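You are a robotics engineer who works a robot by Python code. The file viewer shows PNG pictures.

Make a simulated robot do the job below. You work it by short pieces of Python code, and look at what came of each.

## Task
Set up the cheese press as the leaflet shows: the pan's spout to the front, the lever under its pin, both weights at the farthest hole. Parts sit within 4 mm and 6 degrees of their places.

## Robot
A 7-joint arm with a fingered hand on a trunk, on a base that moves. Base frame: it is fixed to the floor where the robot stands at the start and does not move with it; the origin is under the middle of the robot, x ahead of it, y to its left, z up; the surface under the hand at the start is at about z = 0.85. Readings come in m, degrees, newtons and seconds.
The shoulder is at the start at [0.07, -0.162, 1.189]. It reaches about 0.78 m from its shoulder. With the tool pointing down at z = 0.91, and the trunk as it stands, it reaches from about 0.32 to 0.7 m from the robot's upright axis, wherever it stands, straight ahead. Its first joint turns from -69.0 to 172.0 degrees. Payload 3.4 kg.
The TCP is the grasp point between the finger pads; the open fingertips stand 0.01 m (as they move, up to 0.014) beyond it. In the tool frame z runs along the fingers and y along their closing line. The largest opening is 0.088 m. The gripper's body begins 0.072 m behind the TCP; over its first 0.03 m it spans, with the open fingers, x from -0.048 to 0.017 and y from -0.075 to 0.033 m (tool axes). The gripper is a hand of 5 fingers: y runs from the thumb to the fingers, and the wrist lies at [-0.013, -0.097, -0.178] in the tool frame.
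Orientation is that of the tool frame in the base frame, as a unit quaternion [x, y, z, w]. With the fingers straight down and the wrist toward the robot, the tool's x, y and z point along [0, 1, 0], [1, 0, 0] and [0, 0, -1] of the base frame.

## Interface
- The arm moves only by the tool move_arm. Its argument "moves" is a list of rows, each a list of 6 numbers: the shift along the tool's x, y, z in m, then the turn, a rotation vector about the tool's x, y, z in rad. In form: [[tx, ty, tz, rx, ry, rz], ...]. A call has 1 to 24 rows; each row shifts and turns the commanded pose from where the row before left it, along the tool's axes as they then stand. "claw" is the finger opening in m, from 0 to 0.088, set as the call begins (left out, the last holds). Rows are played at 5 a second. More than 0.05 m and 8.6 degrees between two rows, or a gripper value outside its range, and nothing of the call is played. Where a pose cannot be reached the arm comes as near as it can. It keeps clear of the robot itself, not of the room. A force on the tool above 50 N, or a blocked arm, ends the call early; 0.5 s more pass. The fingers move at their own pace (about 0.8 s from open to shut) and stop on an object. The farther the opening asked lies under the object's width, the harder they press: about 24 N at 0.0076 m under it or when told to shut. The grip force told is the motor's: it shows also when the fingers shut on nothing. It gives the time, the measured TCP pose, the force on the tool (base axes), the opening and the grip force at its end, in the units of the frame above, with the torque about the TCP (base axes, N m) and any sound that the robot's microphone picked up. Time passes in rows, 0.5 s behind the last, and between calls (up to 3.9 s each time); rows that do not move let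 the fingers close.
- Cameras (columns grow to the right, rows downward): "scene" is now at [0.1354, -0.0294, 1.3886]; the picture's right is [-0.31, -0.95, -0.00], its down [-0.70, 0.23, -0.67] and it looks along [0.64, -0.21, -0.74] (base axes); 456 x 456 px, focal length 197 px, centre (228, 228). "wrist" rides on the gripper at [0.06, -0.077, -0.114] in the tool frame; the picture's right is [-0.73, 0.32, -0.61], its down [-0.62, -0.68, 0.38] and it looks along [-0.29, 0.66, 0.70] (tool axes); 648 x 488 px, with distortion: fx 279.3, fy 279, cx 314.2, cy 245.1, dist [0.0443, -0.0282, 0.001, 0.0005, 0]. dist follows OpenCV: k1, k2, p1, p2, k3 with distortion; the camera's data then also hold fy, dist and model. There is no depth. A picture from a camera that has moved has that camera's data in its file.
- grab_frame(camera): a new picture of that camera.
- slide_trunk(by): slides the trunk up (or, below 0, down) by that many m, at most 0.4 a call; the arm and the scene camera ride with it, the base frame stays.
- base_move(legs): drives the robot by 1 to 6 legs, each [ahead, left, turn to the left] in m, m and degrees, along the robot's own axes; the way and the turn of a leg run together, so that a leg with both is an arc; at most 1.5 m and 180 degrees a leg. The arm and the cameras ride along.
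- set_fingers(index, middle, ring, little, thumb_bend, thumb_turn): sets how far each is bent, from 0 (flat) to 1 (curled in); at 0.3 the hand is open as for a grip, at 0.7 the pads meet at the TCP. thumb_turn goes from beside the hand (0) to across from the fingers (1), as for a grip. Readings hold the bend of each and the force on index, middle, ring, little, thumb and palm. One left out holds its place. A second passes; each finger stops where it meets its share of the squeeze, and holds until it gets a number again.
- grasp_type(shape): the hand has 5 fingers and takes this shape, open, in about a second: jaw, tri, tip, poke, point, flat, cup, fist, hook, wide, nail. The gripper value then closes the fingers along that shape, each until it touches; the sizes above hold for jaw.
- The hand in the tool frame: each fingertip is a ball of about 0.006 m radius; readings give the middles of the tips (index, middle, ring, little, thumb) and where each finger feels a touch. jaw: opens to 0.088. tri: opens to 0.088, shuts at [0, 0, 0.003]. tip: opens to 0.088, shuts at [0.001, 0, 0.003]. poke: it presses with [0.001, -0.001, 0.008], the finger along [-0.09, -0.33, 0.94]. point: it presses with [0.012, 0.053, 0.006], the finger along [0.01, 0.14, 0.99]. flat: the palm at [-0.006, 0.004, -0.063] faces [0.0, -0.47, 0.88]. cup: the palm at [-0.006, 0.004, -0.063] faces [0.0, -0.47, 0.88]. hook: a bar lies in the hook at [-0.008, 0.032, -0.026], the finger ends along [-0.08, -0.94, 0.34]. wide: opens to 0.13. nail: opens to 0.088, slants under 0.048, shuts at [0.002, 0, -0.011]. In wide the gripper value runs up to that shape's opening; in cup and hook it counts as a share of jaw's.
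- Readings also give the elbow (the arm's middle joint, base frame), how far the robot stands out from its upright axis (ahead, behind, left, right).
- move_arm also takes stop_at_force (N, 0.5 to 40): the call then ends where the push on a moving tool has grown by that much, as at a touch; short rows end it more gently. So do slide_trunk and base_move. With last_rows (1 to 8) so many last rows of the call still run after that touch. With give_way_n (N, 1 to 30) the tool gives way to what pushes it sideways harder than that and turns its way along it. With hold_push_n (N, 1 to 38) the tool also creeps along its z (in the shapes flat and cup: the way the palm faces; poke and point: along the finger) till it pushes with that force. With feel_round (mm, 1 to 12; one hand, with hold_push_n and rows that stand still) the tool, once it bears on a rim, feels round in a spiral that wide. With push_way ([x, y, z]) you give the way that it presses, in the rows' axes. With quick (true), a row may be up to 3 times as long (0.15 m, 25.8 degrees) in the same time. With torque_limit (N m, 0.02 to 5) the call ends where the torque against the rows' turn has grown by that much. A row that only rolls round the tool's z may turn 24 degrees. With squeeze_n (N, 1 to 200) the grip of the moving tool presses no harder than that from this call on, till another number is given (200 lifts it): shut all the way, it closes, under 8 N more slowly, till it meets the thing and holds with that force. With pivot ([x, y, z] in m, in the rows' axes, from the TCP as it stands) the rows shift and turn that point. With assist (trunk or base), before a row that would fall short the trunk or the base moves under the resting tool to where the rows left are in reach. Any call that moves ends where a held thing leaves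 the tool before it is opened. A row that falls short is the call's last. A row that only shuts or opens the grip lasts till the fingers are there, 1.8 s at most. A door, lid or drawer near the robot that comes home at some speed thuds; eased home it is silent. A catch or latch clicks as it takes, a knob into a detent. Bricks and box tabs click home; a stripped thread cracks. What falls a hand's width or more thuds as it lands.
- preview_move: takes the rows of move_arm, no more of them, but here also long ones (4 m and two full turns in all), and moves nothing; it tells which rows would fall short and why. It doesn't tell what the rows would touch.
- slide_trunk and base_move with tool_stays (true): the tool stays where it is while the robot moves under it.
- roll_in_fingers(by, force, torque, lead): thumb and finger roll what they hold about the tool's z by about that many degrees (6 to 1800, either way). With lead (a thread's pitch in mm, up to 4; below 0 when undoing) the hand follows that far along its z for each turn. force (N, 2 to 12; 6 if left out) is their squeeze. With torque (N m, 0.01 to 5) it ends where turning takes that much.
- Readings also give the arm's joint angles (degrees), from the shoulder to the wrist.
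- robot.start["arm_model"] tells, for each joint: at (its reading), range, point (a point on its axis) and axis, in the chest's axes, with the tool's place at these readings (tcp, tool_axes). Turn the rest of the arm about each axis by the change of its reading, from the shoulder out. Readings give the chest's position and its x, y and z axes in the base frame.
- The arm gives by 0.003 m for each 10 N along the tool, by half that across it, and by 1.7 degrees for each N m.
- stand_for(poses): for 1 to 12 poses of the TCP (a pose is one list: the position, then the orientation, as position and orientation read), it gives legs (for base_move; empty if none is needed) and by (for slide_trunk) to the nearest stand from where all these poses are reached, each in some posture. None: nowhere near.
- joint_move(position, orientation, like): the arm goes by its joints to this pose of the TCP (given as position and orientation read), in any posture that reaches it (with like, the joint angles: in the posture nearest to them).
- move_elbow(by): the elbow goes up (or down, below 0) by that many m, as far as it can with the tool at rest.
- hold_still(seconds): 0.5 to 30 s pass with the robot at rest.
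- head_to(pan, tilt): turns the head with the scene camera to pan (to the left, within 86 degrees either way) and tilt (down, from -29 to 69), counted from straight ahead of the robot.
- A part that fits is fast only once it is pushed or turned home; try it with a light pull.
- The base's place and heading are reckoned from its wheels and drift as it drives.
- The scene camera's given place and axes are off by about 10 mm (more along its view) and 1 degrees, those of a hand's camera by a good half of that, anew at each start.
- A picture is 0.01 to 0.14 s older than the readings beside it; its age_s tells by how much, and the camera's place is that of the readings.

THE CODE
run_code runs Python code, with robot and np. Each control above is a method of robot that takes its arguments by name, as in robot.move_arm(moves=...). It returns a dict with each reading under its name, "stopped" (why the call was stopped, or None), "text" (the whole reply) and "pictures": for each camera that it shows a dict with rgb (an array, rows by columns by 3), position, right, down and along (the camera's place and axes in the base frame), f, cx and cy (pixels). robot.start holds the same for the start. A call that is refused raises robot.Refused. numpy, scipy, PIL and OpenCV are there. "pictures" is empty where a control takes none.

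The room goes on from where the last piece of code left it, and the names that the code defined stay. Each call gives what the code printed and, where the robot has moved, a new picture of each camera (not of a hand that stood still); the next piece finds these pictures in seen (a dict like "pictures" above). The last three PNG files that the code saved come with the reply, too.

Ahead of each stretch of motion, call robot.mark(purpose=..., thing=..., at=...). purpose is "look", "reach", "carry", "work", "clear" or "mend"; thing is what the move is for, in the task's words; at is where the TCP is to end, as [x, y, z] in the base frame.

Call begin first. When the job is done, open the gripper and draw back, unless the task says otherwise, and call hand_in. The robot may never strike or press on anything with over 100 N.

Request:
begin()

```text
The code runs in /workdir/runs/start0.
time: 0.0
position: [0.4356, -0.0785, 1.3058]
orientation: [0.707, 0.707, 0.002, -0.001]
force: [0.2, -0.6, 0.6]
wrist_torque: [0.0, -0.05, -0.01]
width: 0.0875
grip_force: 0.0
shape: jaw
bend: [0.3, 0.3, 0.3, 0.3, 0.3, 0.97]
finger forces: [0.0, 0.1, 0.0, 0.1, 0.0, 0.0]
fingertips: [[0.0064, 0.0487, 0.0022], [-0.0087, 0.0502, 0.0036], [-0.0228, 0.0496, -0.0002], [-0.0365, 0.0478, -0.0158], [-0.0003, -0.0498, 0.0011]]
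joint angles: [152.2, 33.5, -110.0, 102.0, 109.5, -80.8, 63.2]
elbow: [0.2051, -0.3127, 1.4275]
trunk travel left (down, up): [-0.675, 0.265]
robot x, y, heading: [0.0016, 0.0011, 0.1]
stands out: [0.499, 0.261, 0.261, 0.381]
chest position: [0.0009, -0.0031, 1.1884]
chest axes: [[1.0, 0.0, -0.0004], [0.0, 1.0, 0.0014], [0.0004, -0.0014, 1.0]]
head pan, tilt: [-17.9, 47.8]
at 0 s; pictures: scene, wrist
```

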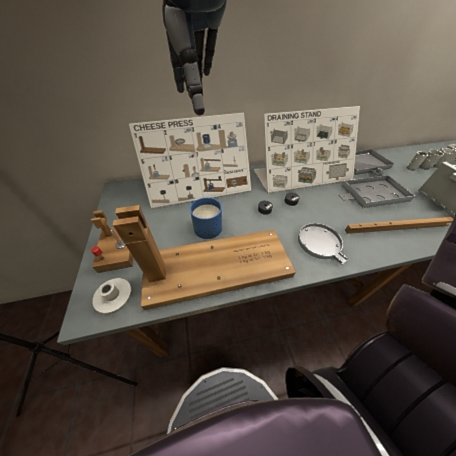

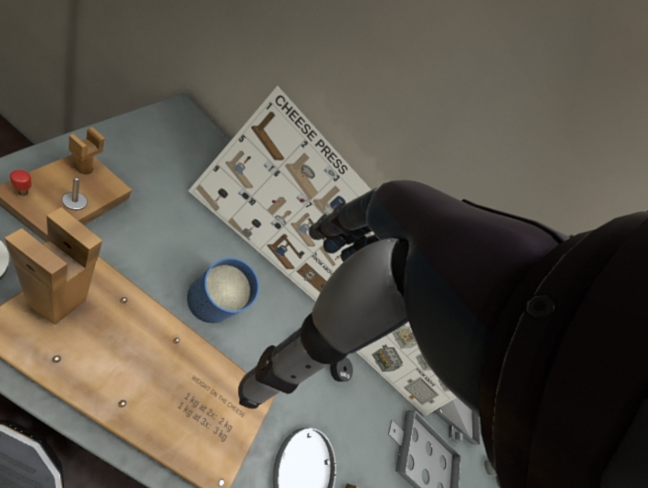

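```python
from PIL import Image
import cv2, os
print(os.getcwd())
print(robot.start.keys())
P=robot.start['pictures']
for k,v in P.items():
    print(k,{a:(b if a!='rgb' else b.shape) for a,b in v.items()})
def save(img,name,box=None,s=3):
    im=Image.fromarray(img)
    if box: im=im.crop(box)
    im=im.resize((int(im.width*s),int(im.height*s)),Image.LANCZOS); im.save(name)
save(P['scene']['rgb'],'s0.png',s=3)
save(P['scene']['rgb'],'s0l.png',(120,100,260,215),s=9)
save(P['wrist']['rgb'],'w0l.png',(180,70,400,310),s=5)
print(robot.start['arm_model'])
```

```text
/workdir/runs/start0
dict_keys(['stopped', 'text', 'time', 'position', 'orientation', 'force', 'wrist_torque', 'width', 'grip_force', 'shape', 'bend', 'finger forces', 'fingertips', 'joint angles', 'elbow', 'trunk travel left (down, up)', 'robot x, y, heading', 'stands out', 'chest position', 'chest axes', 'head pan, tilt', 'pictures', 'arm_model'])
scene {'position': array([ 0.1354, -0.0294,  1.3886]), 'right': array([-0.3081, -0.9514, -0.0012]), 'down': array([-0.7048,  0.2291, -0.6713]), 'along': array([ 0.639 , -0.206 , -0.7411]), 'f': 197.4, 'cx': 228.0, 'cy': 228.0, 'age_s': 0.035, 'rgb': (456, 456, 3)}
wrist {'position': array([ 0.3577, -0.0194,  1.4178]), 'right': array([ 0.3236, -0.7268,  0.6058]), 'down': array([-0.681 , -0.6234, -0.3842]), 'along': array([ 0.6568, -0.2882, -0.6968]), 'f': 279.3, 'cx': 314.2, 'cy': 245.1, 'fy': 279.0, 'dist': array([ 0.0443, -0.0282,  0.001 ,  0.0005,  0.    ]), 'model': 'radial', 'age_s': 0.034, 'rgb': (488, 648, 3)}
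{'at': [152.2, 33.5, -109.99, 102.01, 109.46, -80.79, 63.22], 'range': [[-66.0, 170.0], [-23.0, 147.0], [-147.0, 147.0], [2.0, 144.0], [-164.0, 164.0], [-81.0, 81.0], [-172.0, 172.0]], 'point': [[0.0695, -0.0934, 0.0002], [0.0695, -0.16, 0.0003], [0.1055, -0.211, 0.0687], [0.2051, -0.3078, 0.237], [0.2569, -0.2449, 0.2709], [0.337, -0.0884, 0.2954], [0.3701, -0.0885, 0.2515]], 'axis': [[0.0, -1.0, 0.0014], [0.8848, -0.0007, -0.466], [0.3886, -0.5509, 0.7386], [-0.7436, 0.2859, 0.6044], [0.4514, 0.8815, 0.1384], [0.7128, -0.4495, 0.5384], [0.6022, -0.0015, -0.7984]], 'slides': [False, False, False, False, False, False, False], 'tcp': [0.434, -0.0761, 0.1176], 'tool_axes': [[-0.0001, 1.0, -0.0019], [1.0, 0.0001, 0.0004], [0.0004, -0.0019, -1.0]]}
at 0 s; pictures: s0.png, s0l.png, w0l.png
```

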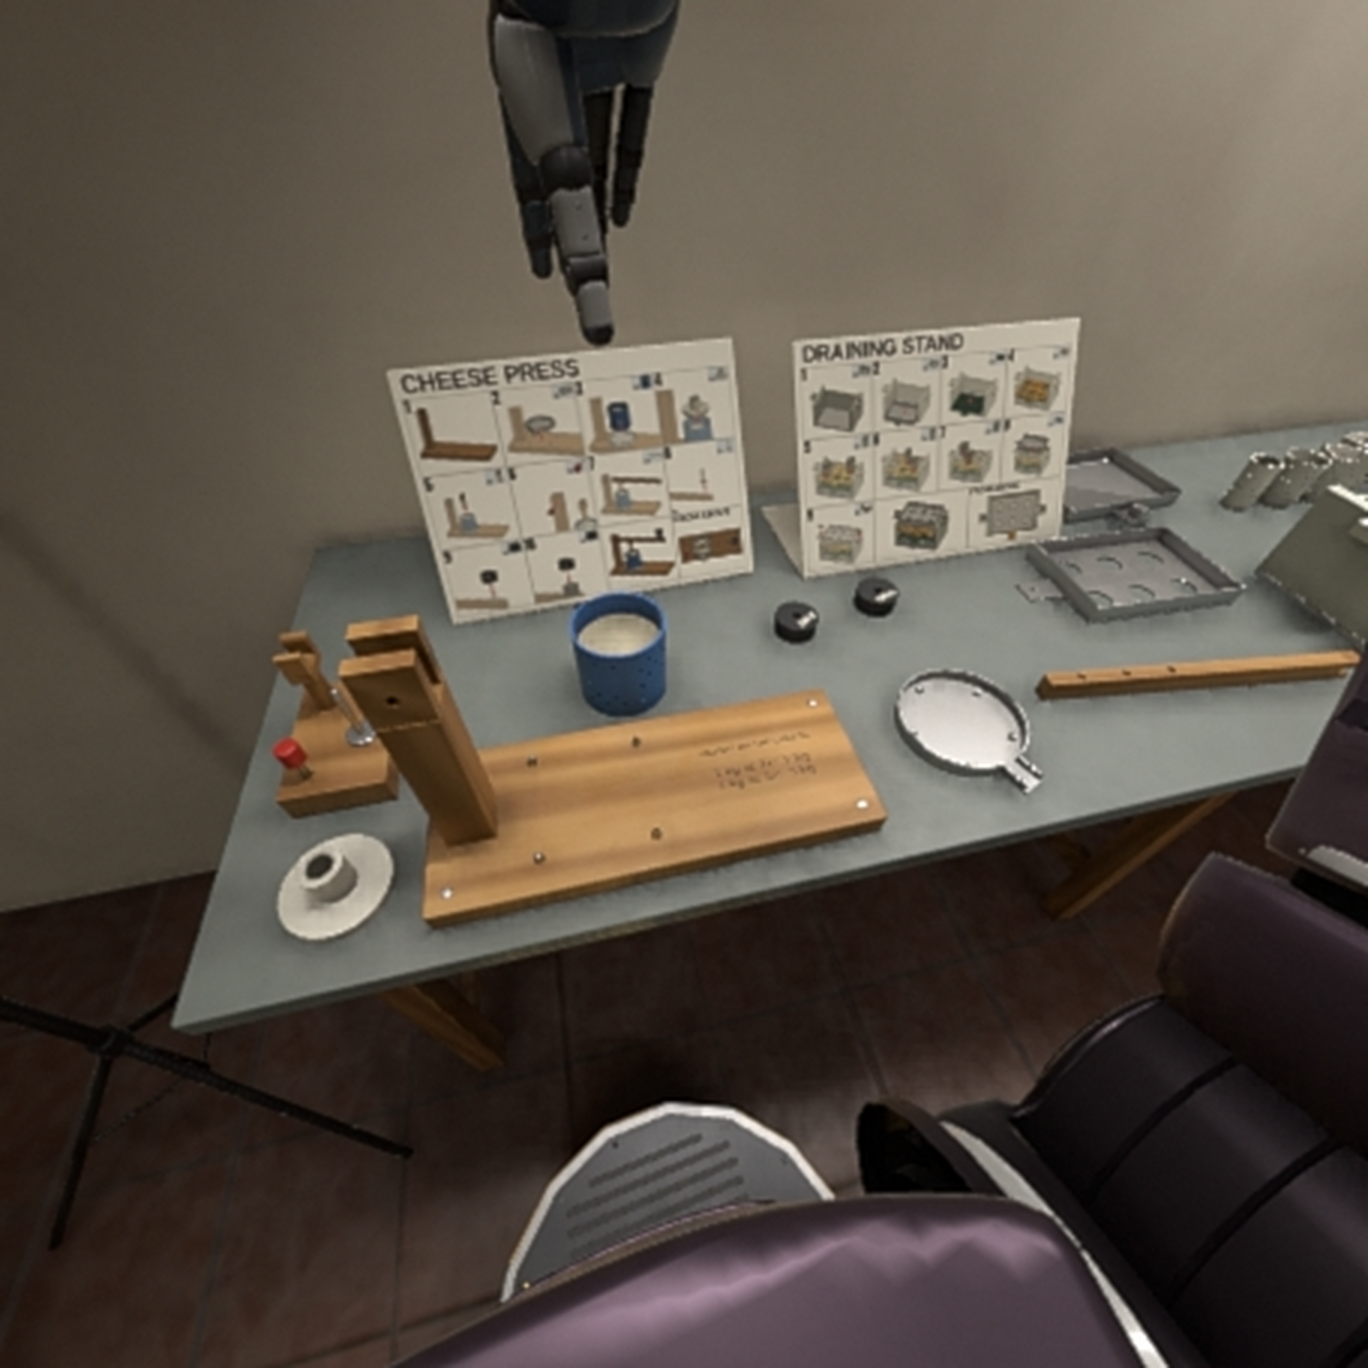

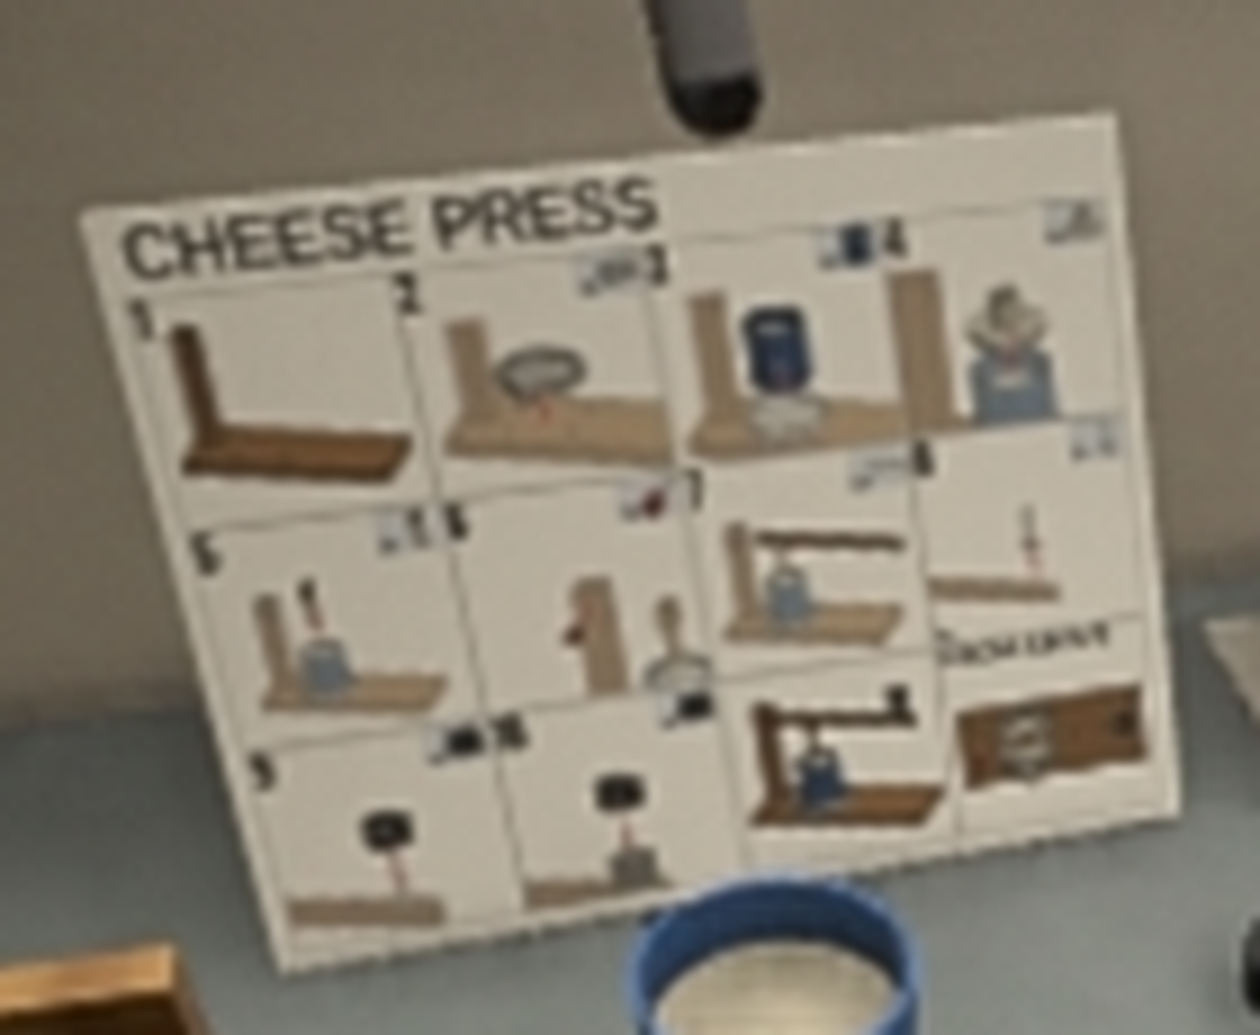

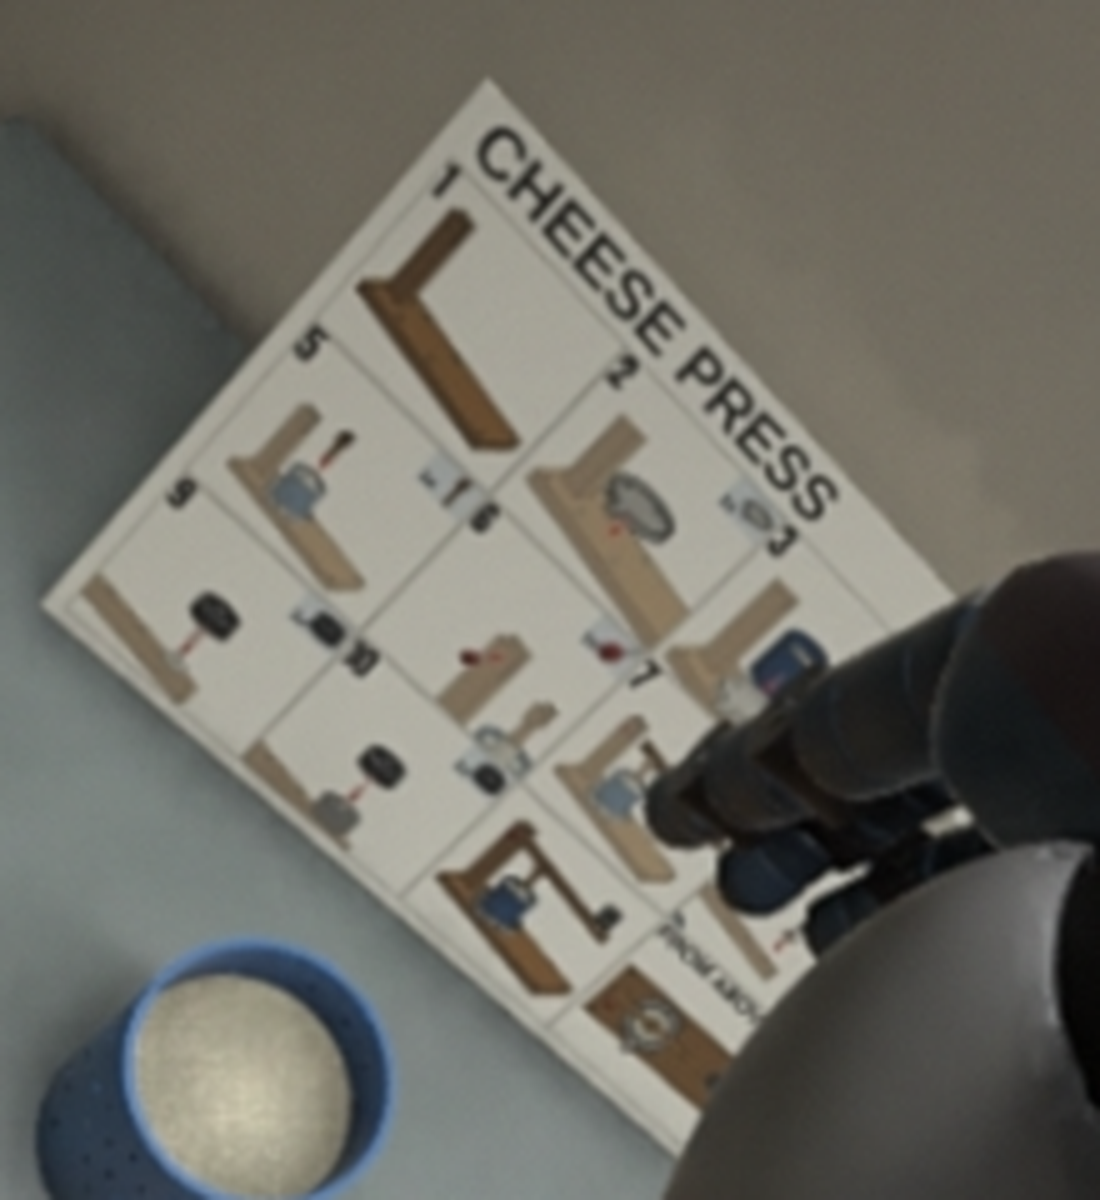

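```python
from PIL import ImageDraw
from scipy.spatial.transform import Rotation as Rot
def crop(img,name,box,s=6,grid=10,marks=None,gamma=1.0):
    a=img
    if gamma!=1.0: a=(255*(img/255.)**gamma).astype(np.uint8)
    im=Image.fromarray(a).crop(box)
    im=im.resize((int(im.width*s),int(im.height*s)),Image.BICUBIC)
    d=ImageDraw.Draw(im)
    if grid:
        for x in range((box[0]//grid+1)*grid,box[2],grid):
            X=(x-box[0]+0.5)*s; d.line([(X,0),(X,8)],fill=(255,255,0)); d.text((X+2,8),str(x),fill=(255,255,0))
            for y in range((box[1]//grid+1)*grid,box[3],grid):
                Y=(y-box[1]+0.5)*s; d.point([(X,Y),(X+1,Y),(X-1,Y),(X,Y+1),(X,Y-1)],fill=(0,255,255))
        for y in range((box[1]//grid+1)*grid,box[3],grid):
            Y=(y-box[1]+0.5)*s; d.line([(0,Y),(8,Y)],fill=(255,255,0)); d.text((10,Y-5),str(y),fill=(255,255,0))
    if marks is not None:
        for m in marks:
            X=(m[0]-box[0]+0.5)*s;Y=(m[1]-box[1]+0.5)*s
            d.ellipse([X-1.5,Y-1.5,X+1.5,Y+1.5],fill=(255,0,255))
    im.save(name)
S0=P['scene'];W0=P['wrist']
crop(S0['rgb'],'a.png',(80,190,200,320),s=10)
crop(W0['rgb'],'b.png',(0,110,160,340),s=6)
crop(S0['rgb'],'c.png',(240,170,456,280),s=7)
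```

```text
at 0 s; pictures: a.png, b.png, c.png
```

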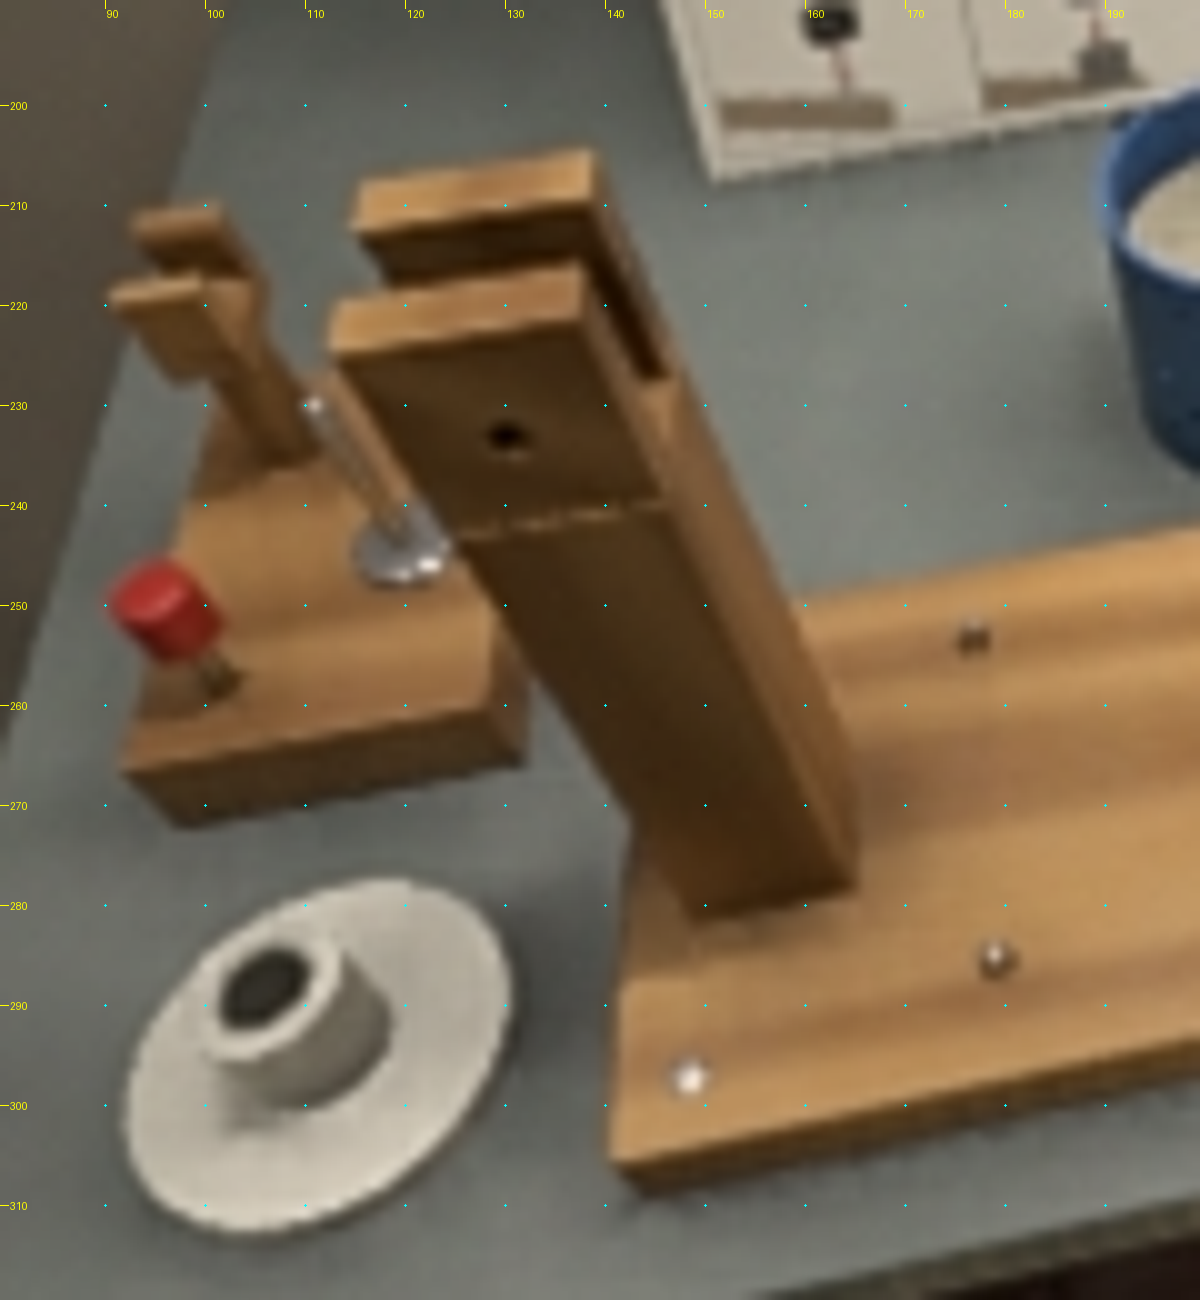

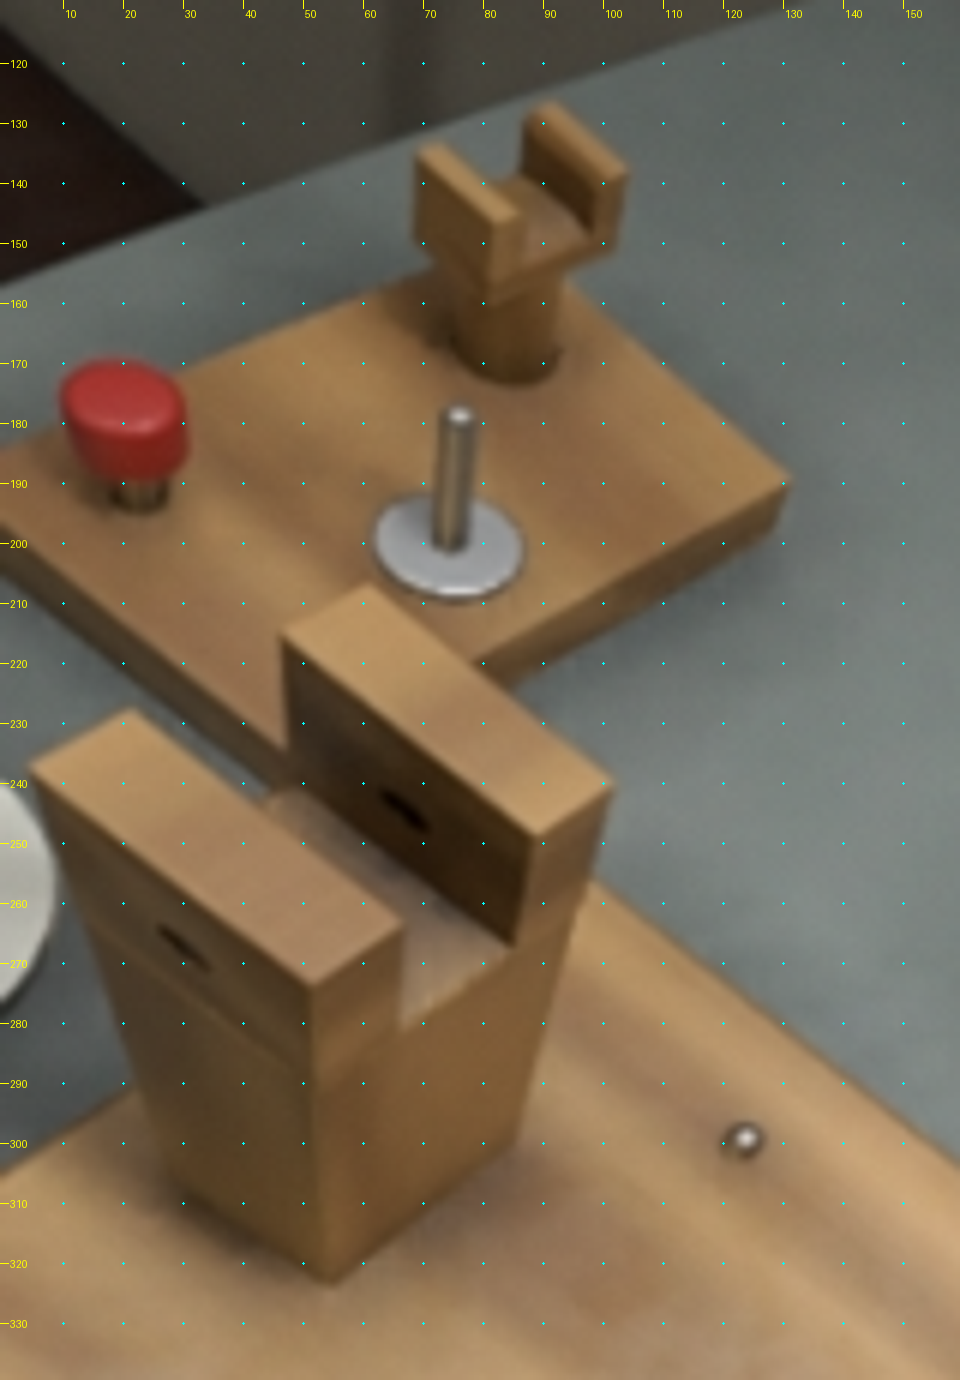

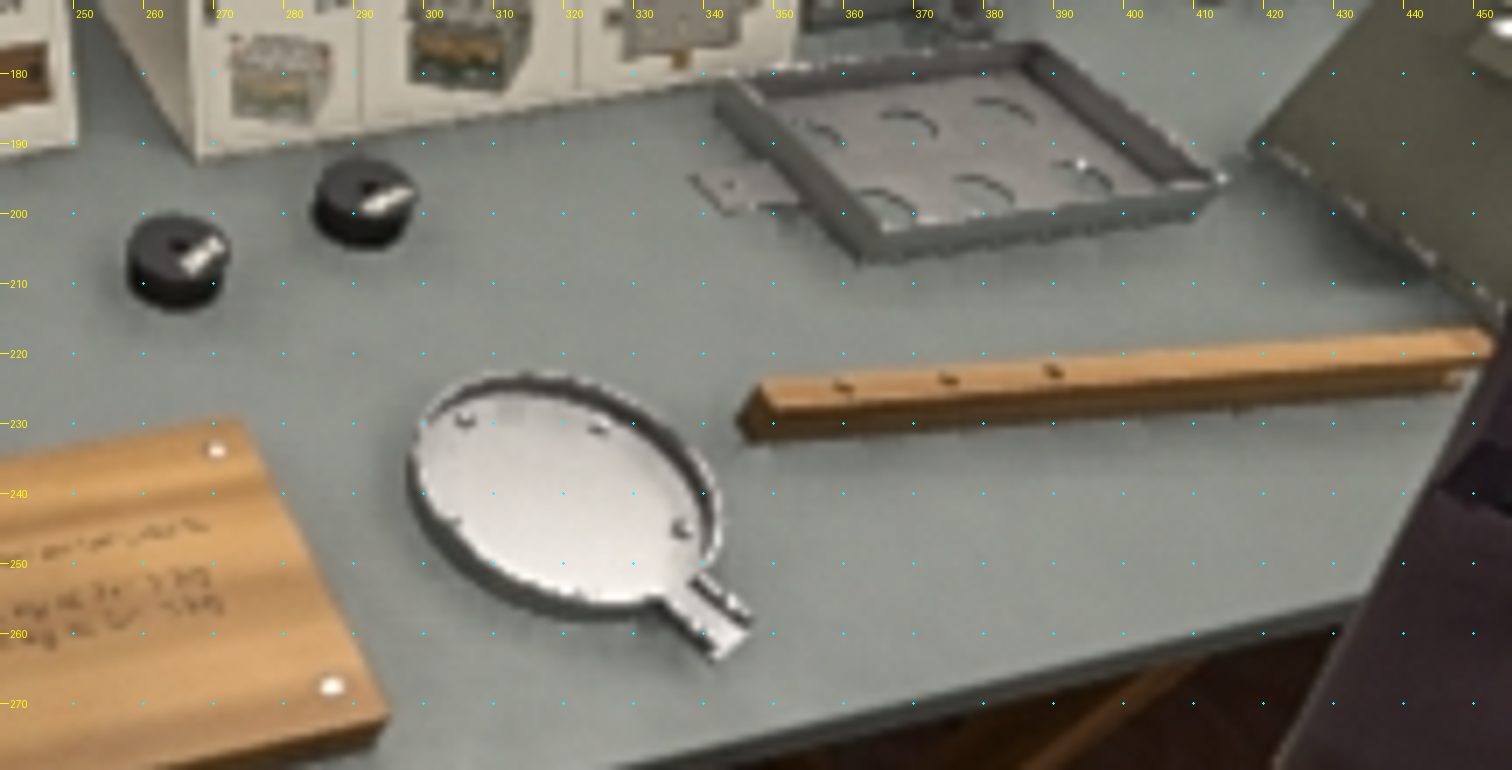

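```python
def camR(c): return np.array([c['right'],c['down'],c['along']]).T
def ray(c,uv):
    uv=np.array(uv,float)
    if 'dist' in c and c['dist'] is not None:
        K=np.array([[c['f'],0,c['cx']],[0,c.get('fy',c['f']),c['cy']],[0,0,1]])
        p=cv2.undistortPointsIter(uv.reshape(1,1,2),K,np.array(c['dist']),None,None,(3,50,1e-9))[0,0]
    else: p=np.array([(uv[0]-c['cx'])/c['f'],(uv[1]-c['cy'])/c['f']])
    d=camR(c)@np.array([p[0],p[1],1.]); return np.array(c['position'],float),d/np.linalg.norm(d)
def proj(c,X):
    X=np.atleast_2d(np.array(X,float)); q=(X-c['position'])@camR(c)
    x=q[:,0]/q[:,2];y=q[:,1]/q[:,2]
    if 'dist' in c and c['dist'] is not None:
        k1,k2,p1,p2,k3=c['dist'];r2=x*x+y*y;k=1+k1*r2+k2*r2**2+k3*r2**3
        x,y=x*k+2*p1*x*y+p2*(r2+2*x*x),y*k+p1*(r2+2*y*y)+2*p2*x*y
    o=np.c_[c['f']*x+c['cx'],c.get('fy',c['f'])*y+c['cy']]
    return o[0] if len(o)==1 else o
def onz(c,uv,z):
    o,d=ray(c,uv); return o+d*(z-o[2])/d[2]
def tri(*obs):
    A=np.zeros((3,3));b=np.zeros(3)
    for c,uv in obs:
        o,d=ray(c,uv);M=np.eye(3)-np.outer(d,d);A+=M;b+=M@o
    X=np.linalg.solve(A,b)
    return X,[np.round(proj(c,X)-uv,1) for c,uv in obs]
np.set_printoptions(precision=4,suppress=True,linewidth=160)
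crop(S0['rgb'],'a.png',(130,190,310,320),s=8)
crop(W0['rgb'],'b.png',(0,240,380,488),s=4)
pairs={'postFL':((112.5,224.7),(4.5,237)),'postFR':((137.5,221),(51.5,273.5)),'postBR':((138.7,204.5),(101.5,240)),'postBL':((115.5,207.7),(61,206.5)),
'hole':((130,233),(30,267.5)),'postbotFR':((165,278),(54,323.5)),'studBL':((176.7,253.3),(123.5,299.5)),'pegtop':((111,230),(76,178.5)),'pintop':((94.5,248.5),(19.7,175.3)),'forkFL':((90.5,219),(68.5,135))}
for k,(a,b) in pairs.items(): print(k,*tri((S0,a),(W0,b)))
```

```text
postFL [0.4254 0.0916 1.1341] [array([ 0., -0.]), array([-0.1, -0. ])]
postFR [0.421  0.0502 1.1345] [array([-0.5,  0. ]), array([1.2, 0.7])]
postBR [0.4618 0.0457 1.1386] [array([-0.3,  0. ]), array([0.5, 0.4])]
postBL [0.4668 0.0867 1.1376] [array([ 0.4, -0. ]), array([-0.8, -0.5])]
hole [0.4226 0.0716 1.1076] [array([-0.1, -0. ]), array([0.1, 0.1])]
postbotFR [0.4204 0.0528 0.9243] [array([-1.1,  0.2]), array([2.2, 1.2])]
studBL [0.4861 0.0123 0.9275] [array([-0.8,  0.2]), array([1.4, 0.9])]
pegtop [0.565  0.1597 0.9942] [array([ 0.4, -0. ]), array([-0.7, -0.5])]
pintop [0.5352 0.2081 0.9701] [array([ 0.3, -0. ]), array([-0.6, -0.4])]
forkFL [0.5974 0.2012 1.0177] [array([1., 0.]), array([-1.6, -1.4])]
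at 0 s; pictures: a.png, b.png
```

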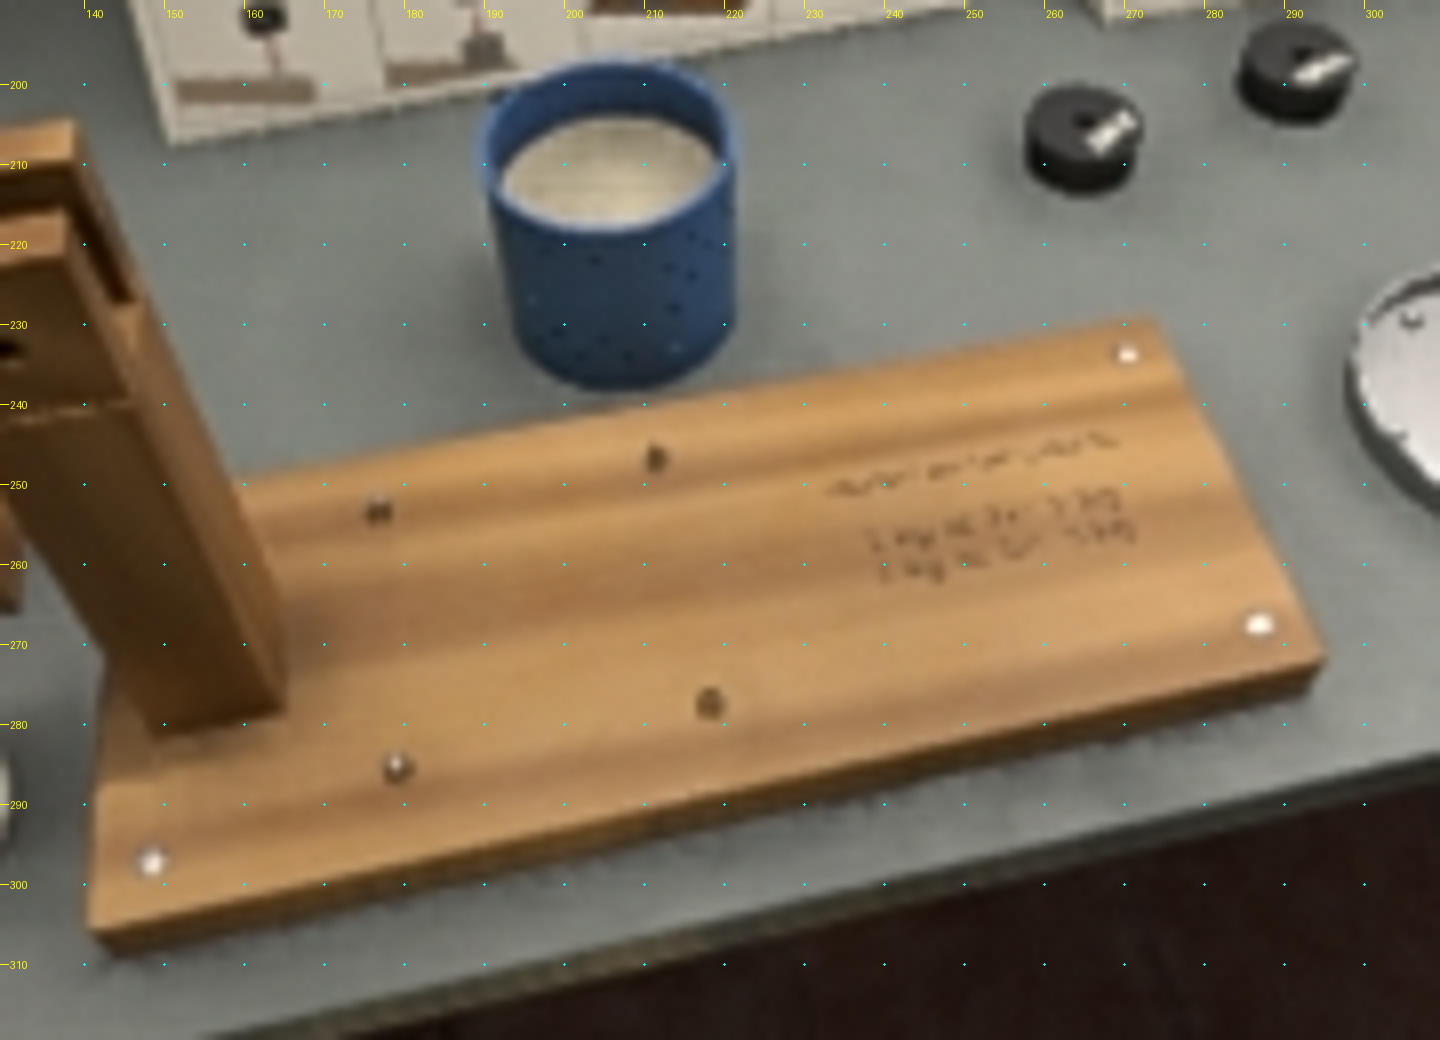

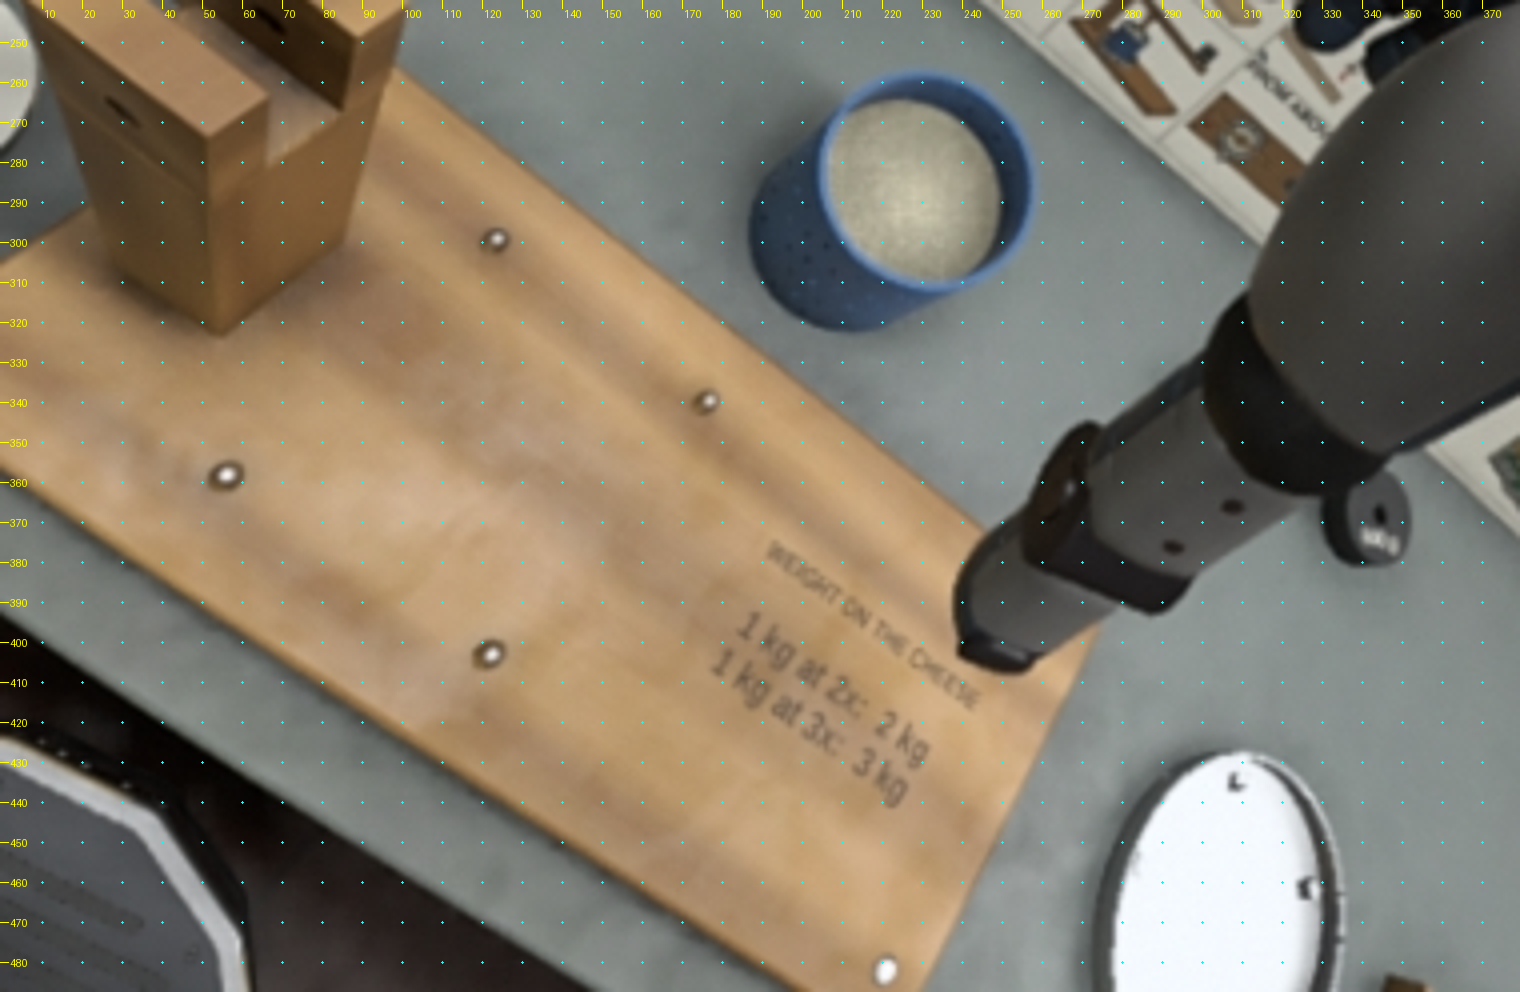

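```python
def pose(r): return np.array(r['position'],float),Rot.from_quat(r['orientation']).as_matrix()
r0=robot.start
p,R=pose(r0)
tips=np.array(r0['fingertips'])@R.T+p
print(proj(S0,tips));print(proj(W0,tips))
crop(S0['rgb'],'a.png',(150,0,240,125),s=8,marks=proj(S0,tips),gamma=0.6)
crop(W0['rgb'],'b.png',(220,180,420,420),s=5,marks=proj(W0,tips),gamma=0.5)
print(R.T@(W0['position']-p),R.T@camR(W0))
pairs={'sBL':((176.7,253.3),(123.5,299.5)),'sBR':((211.5,246.8),(176,339.8)),'sFL':((179.2,285.5),(56,358.3)),'sFR':((218.2,277.4),(122,403)),'scrFR':((286.8,267.5),(221,482)),'w1':((265.2,204.7),(344.5,368)),'pn1':((306,229.5),(309,435)),'pn2':((325.3,230.5),(326.5,461.5))}
for k,(a,b) in pairs.items(): print(k,*tri((S0,a),(W0,b)),onz(S0,a,0.87),onz(W0,b,0.87))
print(r0['text'])
```

```text
[[183.2639  94.8943]
 [193.1841  94.8543]
 [202.1246  91.2391]
 [210.5387  78.2109]
 [202.4742 116.3707]]
[[330.1293 230.1473]
 [345.6261 244.2213]
 [364.0989 255.9606]
 [396.3034 262.588 ]
 [273.9924 396.5936]]
[ 0.0596 -0.0777 -0.1119] [[-0.7242 -0.625  -0.2912]
 [ 0.3245 -0.6815  0.6558]
 [-0.6084  0.3806  0.6965]]
sBL [0.4861 0.0123 0.9275] [array([-0.8,  0.2]), array([1.4, 0.9])] [0.5298 0.0149 0.87  ] [0.5011 0.0185 0.87  ]
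sBR [ 0.4753 -0.085   0.9303] [array([-1.3,  0.4]), array([2.3, 1.3])] [ 0.5204 -0.0968  0.87  ] [ 0.4898 -0.0886  0.87  ]
sFL [0.39   0.0217 0.9211] [array([-1.3,  0.3]), array([2.6, 1.3])] [0.4178 0.0237 0.87  ] [0.3933 0.0295 0.87  ]
sFR [ 0.3801 -0.0771  0.9228] [array([-1.5,  0.5]), array([2.9, 1.5])] [ 0.408  -0.0873  0.87  ] [ 0.3825 -0.0786  0.87  ]
scrFR [ 0.3505 -0.258   0.9231] [array([-2.2,  0.9]), array([3.8, 2.3])] [ 0.3759 -0.2921  0.87  ] [ 0.3503 -0.2758  0.87  ]
w1 [ 0.5344 -0.2953  1.0211] [array([ 7. , -9.1]), array([-19.9,  -1.2])] [ 0.6556 -0.3524  0.87  ] [ 0.6279 -0.4569  0.87  ]
pn1 [ 0.4596 -0.3903  0.9127] [array([-2.1,  1.1]), array([3.4, 2. ])] [ 0.4909 -0.4324  0.87  ] [ 0.4682 -0.4122  0.87  ]
pn2 [ 0.4376 -0.4469  0.9112] [array([-2.3,  1.2]), array([3.7, 2.3])] [ 0.466 -0.494  0.87 ] [ 0.4442 -0.471   0.87  ]
time: 0.0
position: [0.4356, -0.0785, 1.3058]
orientation: [0.707, 0.707, 0.002, -0.001]
force: [0.2, -0.6, 0.6]
wrist_torque: [0.0, -0.05, -0.01]
width: 0.0875
grip_force: 0.0
shape: jaw
bend: [0.3, 0.3, 0.3, 0.3, 0.3, 0.97]
finger forces: [0.0, 0.1, 0.0, 0.1, 0.0, 0.0]
fingertips: [[0.0064, 0.0487, 0.0022], [-0.0087, 0.0502, 0.0036], [-0.0228, 0.0496, -0.0002], [-0.0365, 0.0478, -0.0158], [-0.0003, -0.0498, 0.0011]]
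joint angles: [152.2, 33.5, -110.0, 102.0, 109.5, -80.8, 63.2]
elbow: [0.2051, -0.3127, 1.4275]
trunk travel left (down, up): [-0.675, 0.265]
robot x, y, heading: [0.0016, 0.0011, 0.1]
stands out: [0.499, 0.261, 0.261, 0.381]
chest position: [0.0009, -0.0031, 1.1884]
chest axes: [[1.0, 0.0, -0.0004], [0.0, 1.0, 0.0014], [0.0004, -0.0014, 1.0]]
head pan, tilt: [-17.9, 47.8]
at 0 s; pictures: a.png, b.png
```

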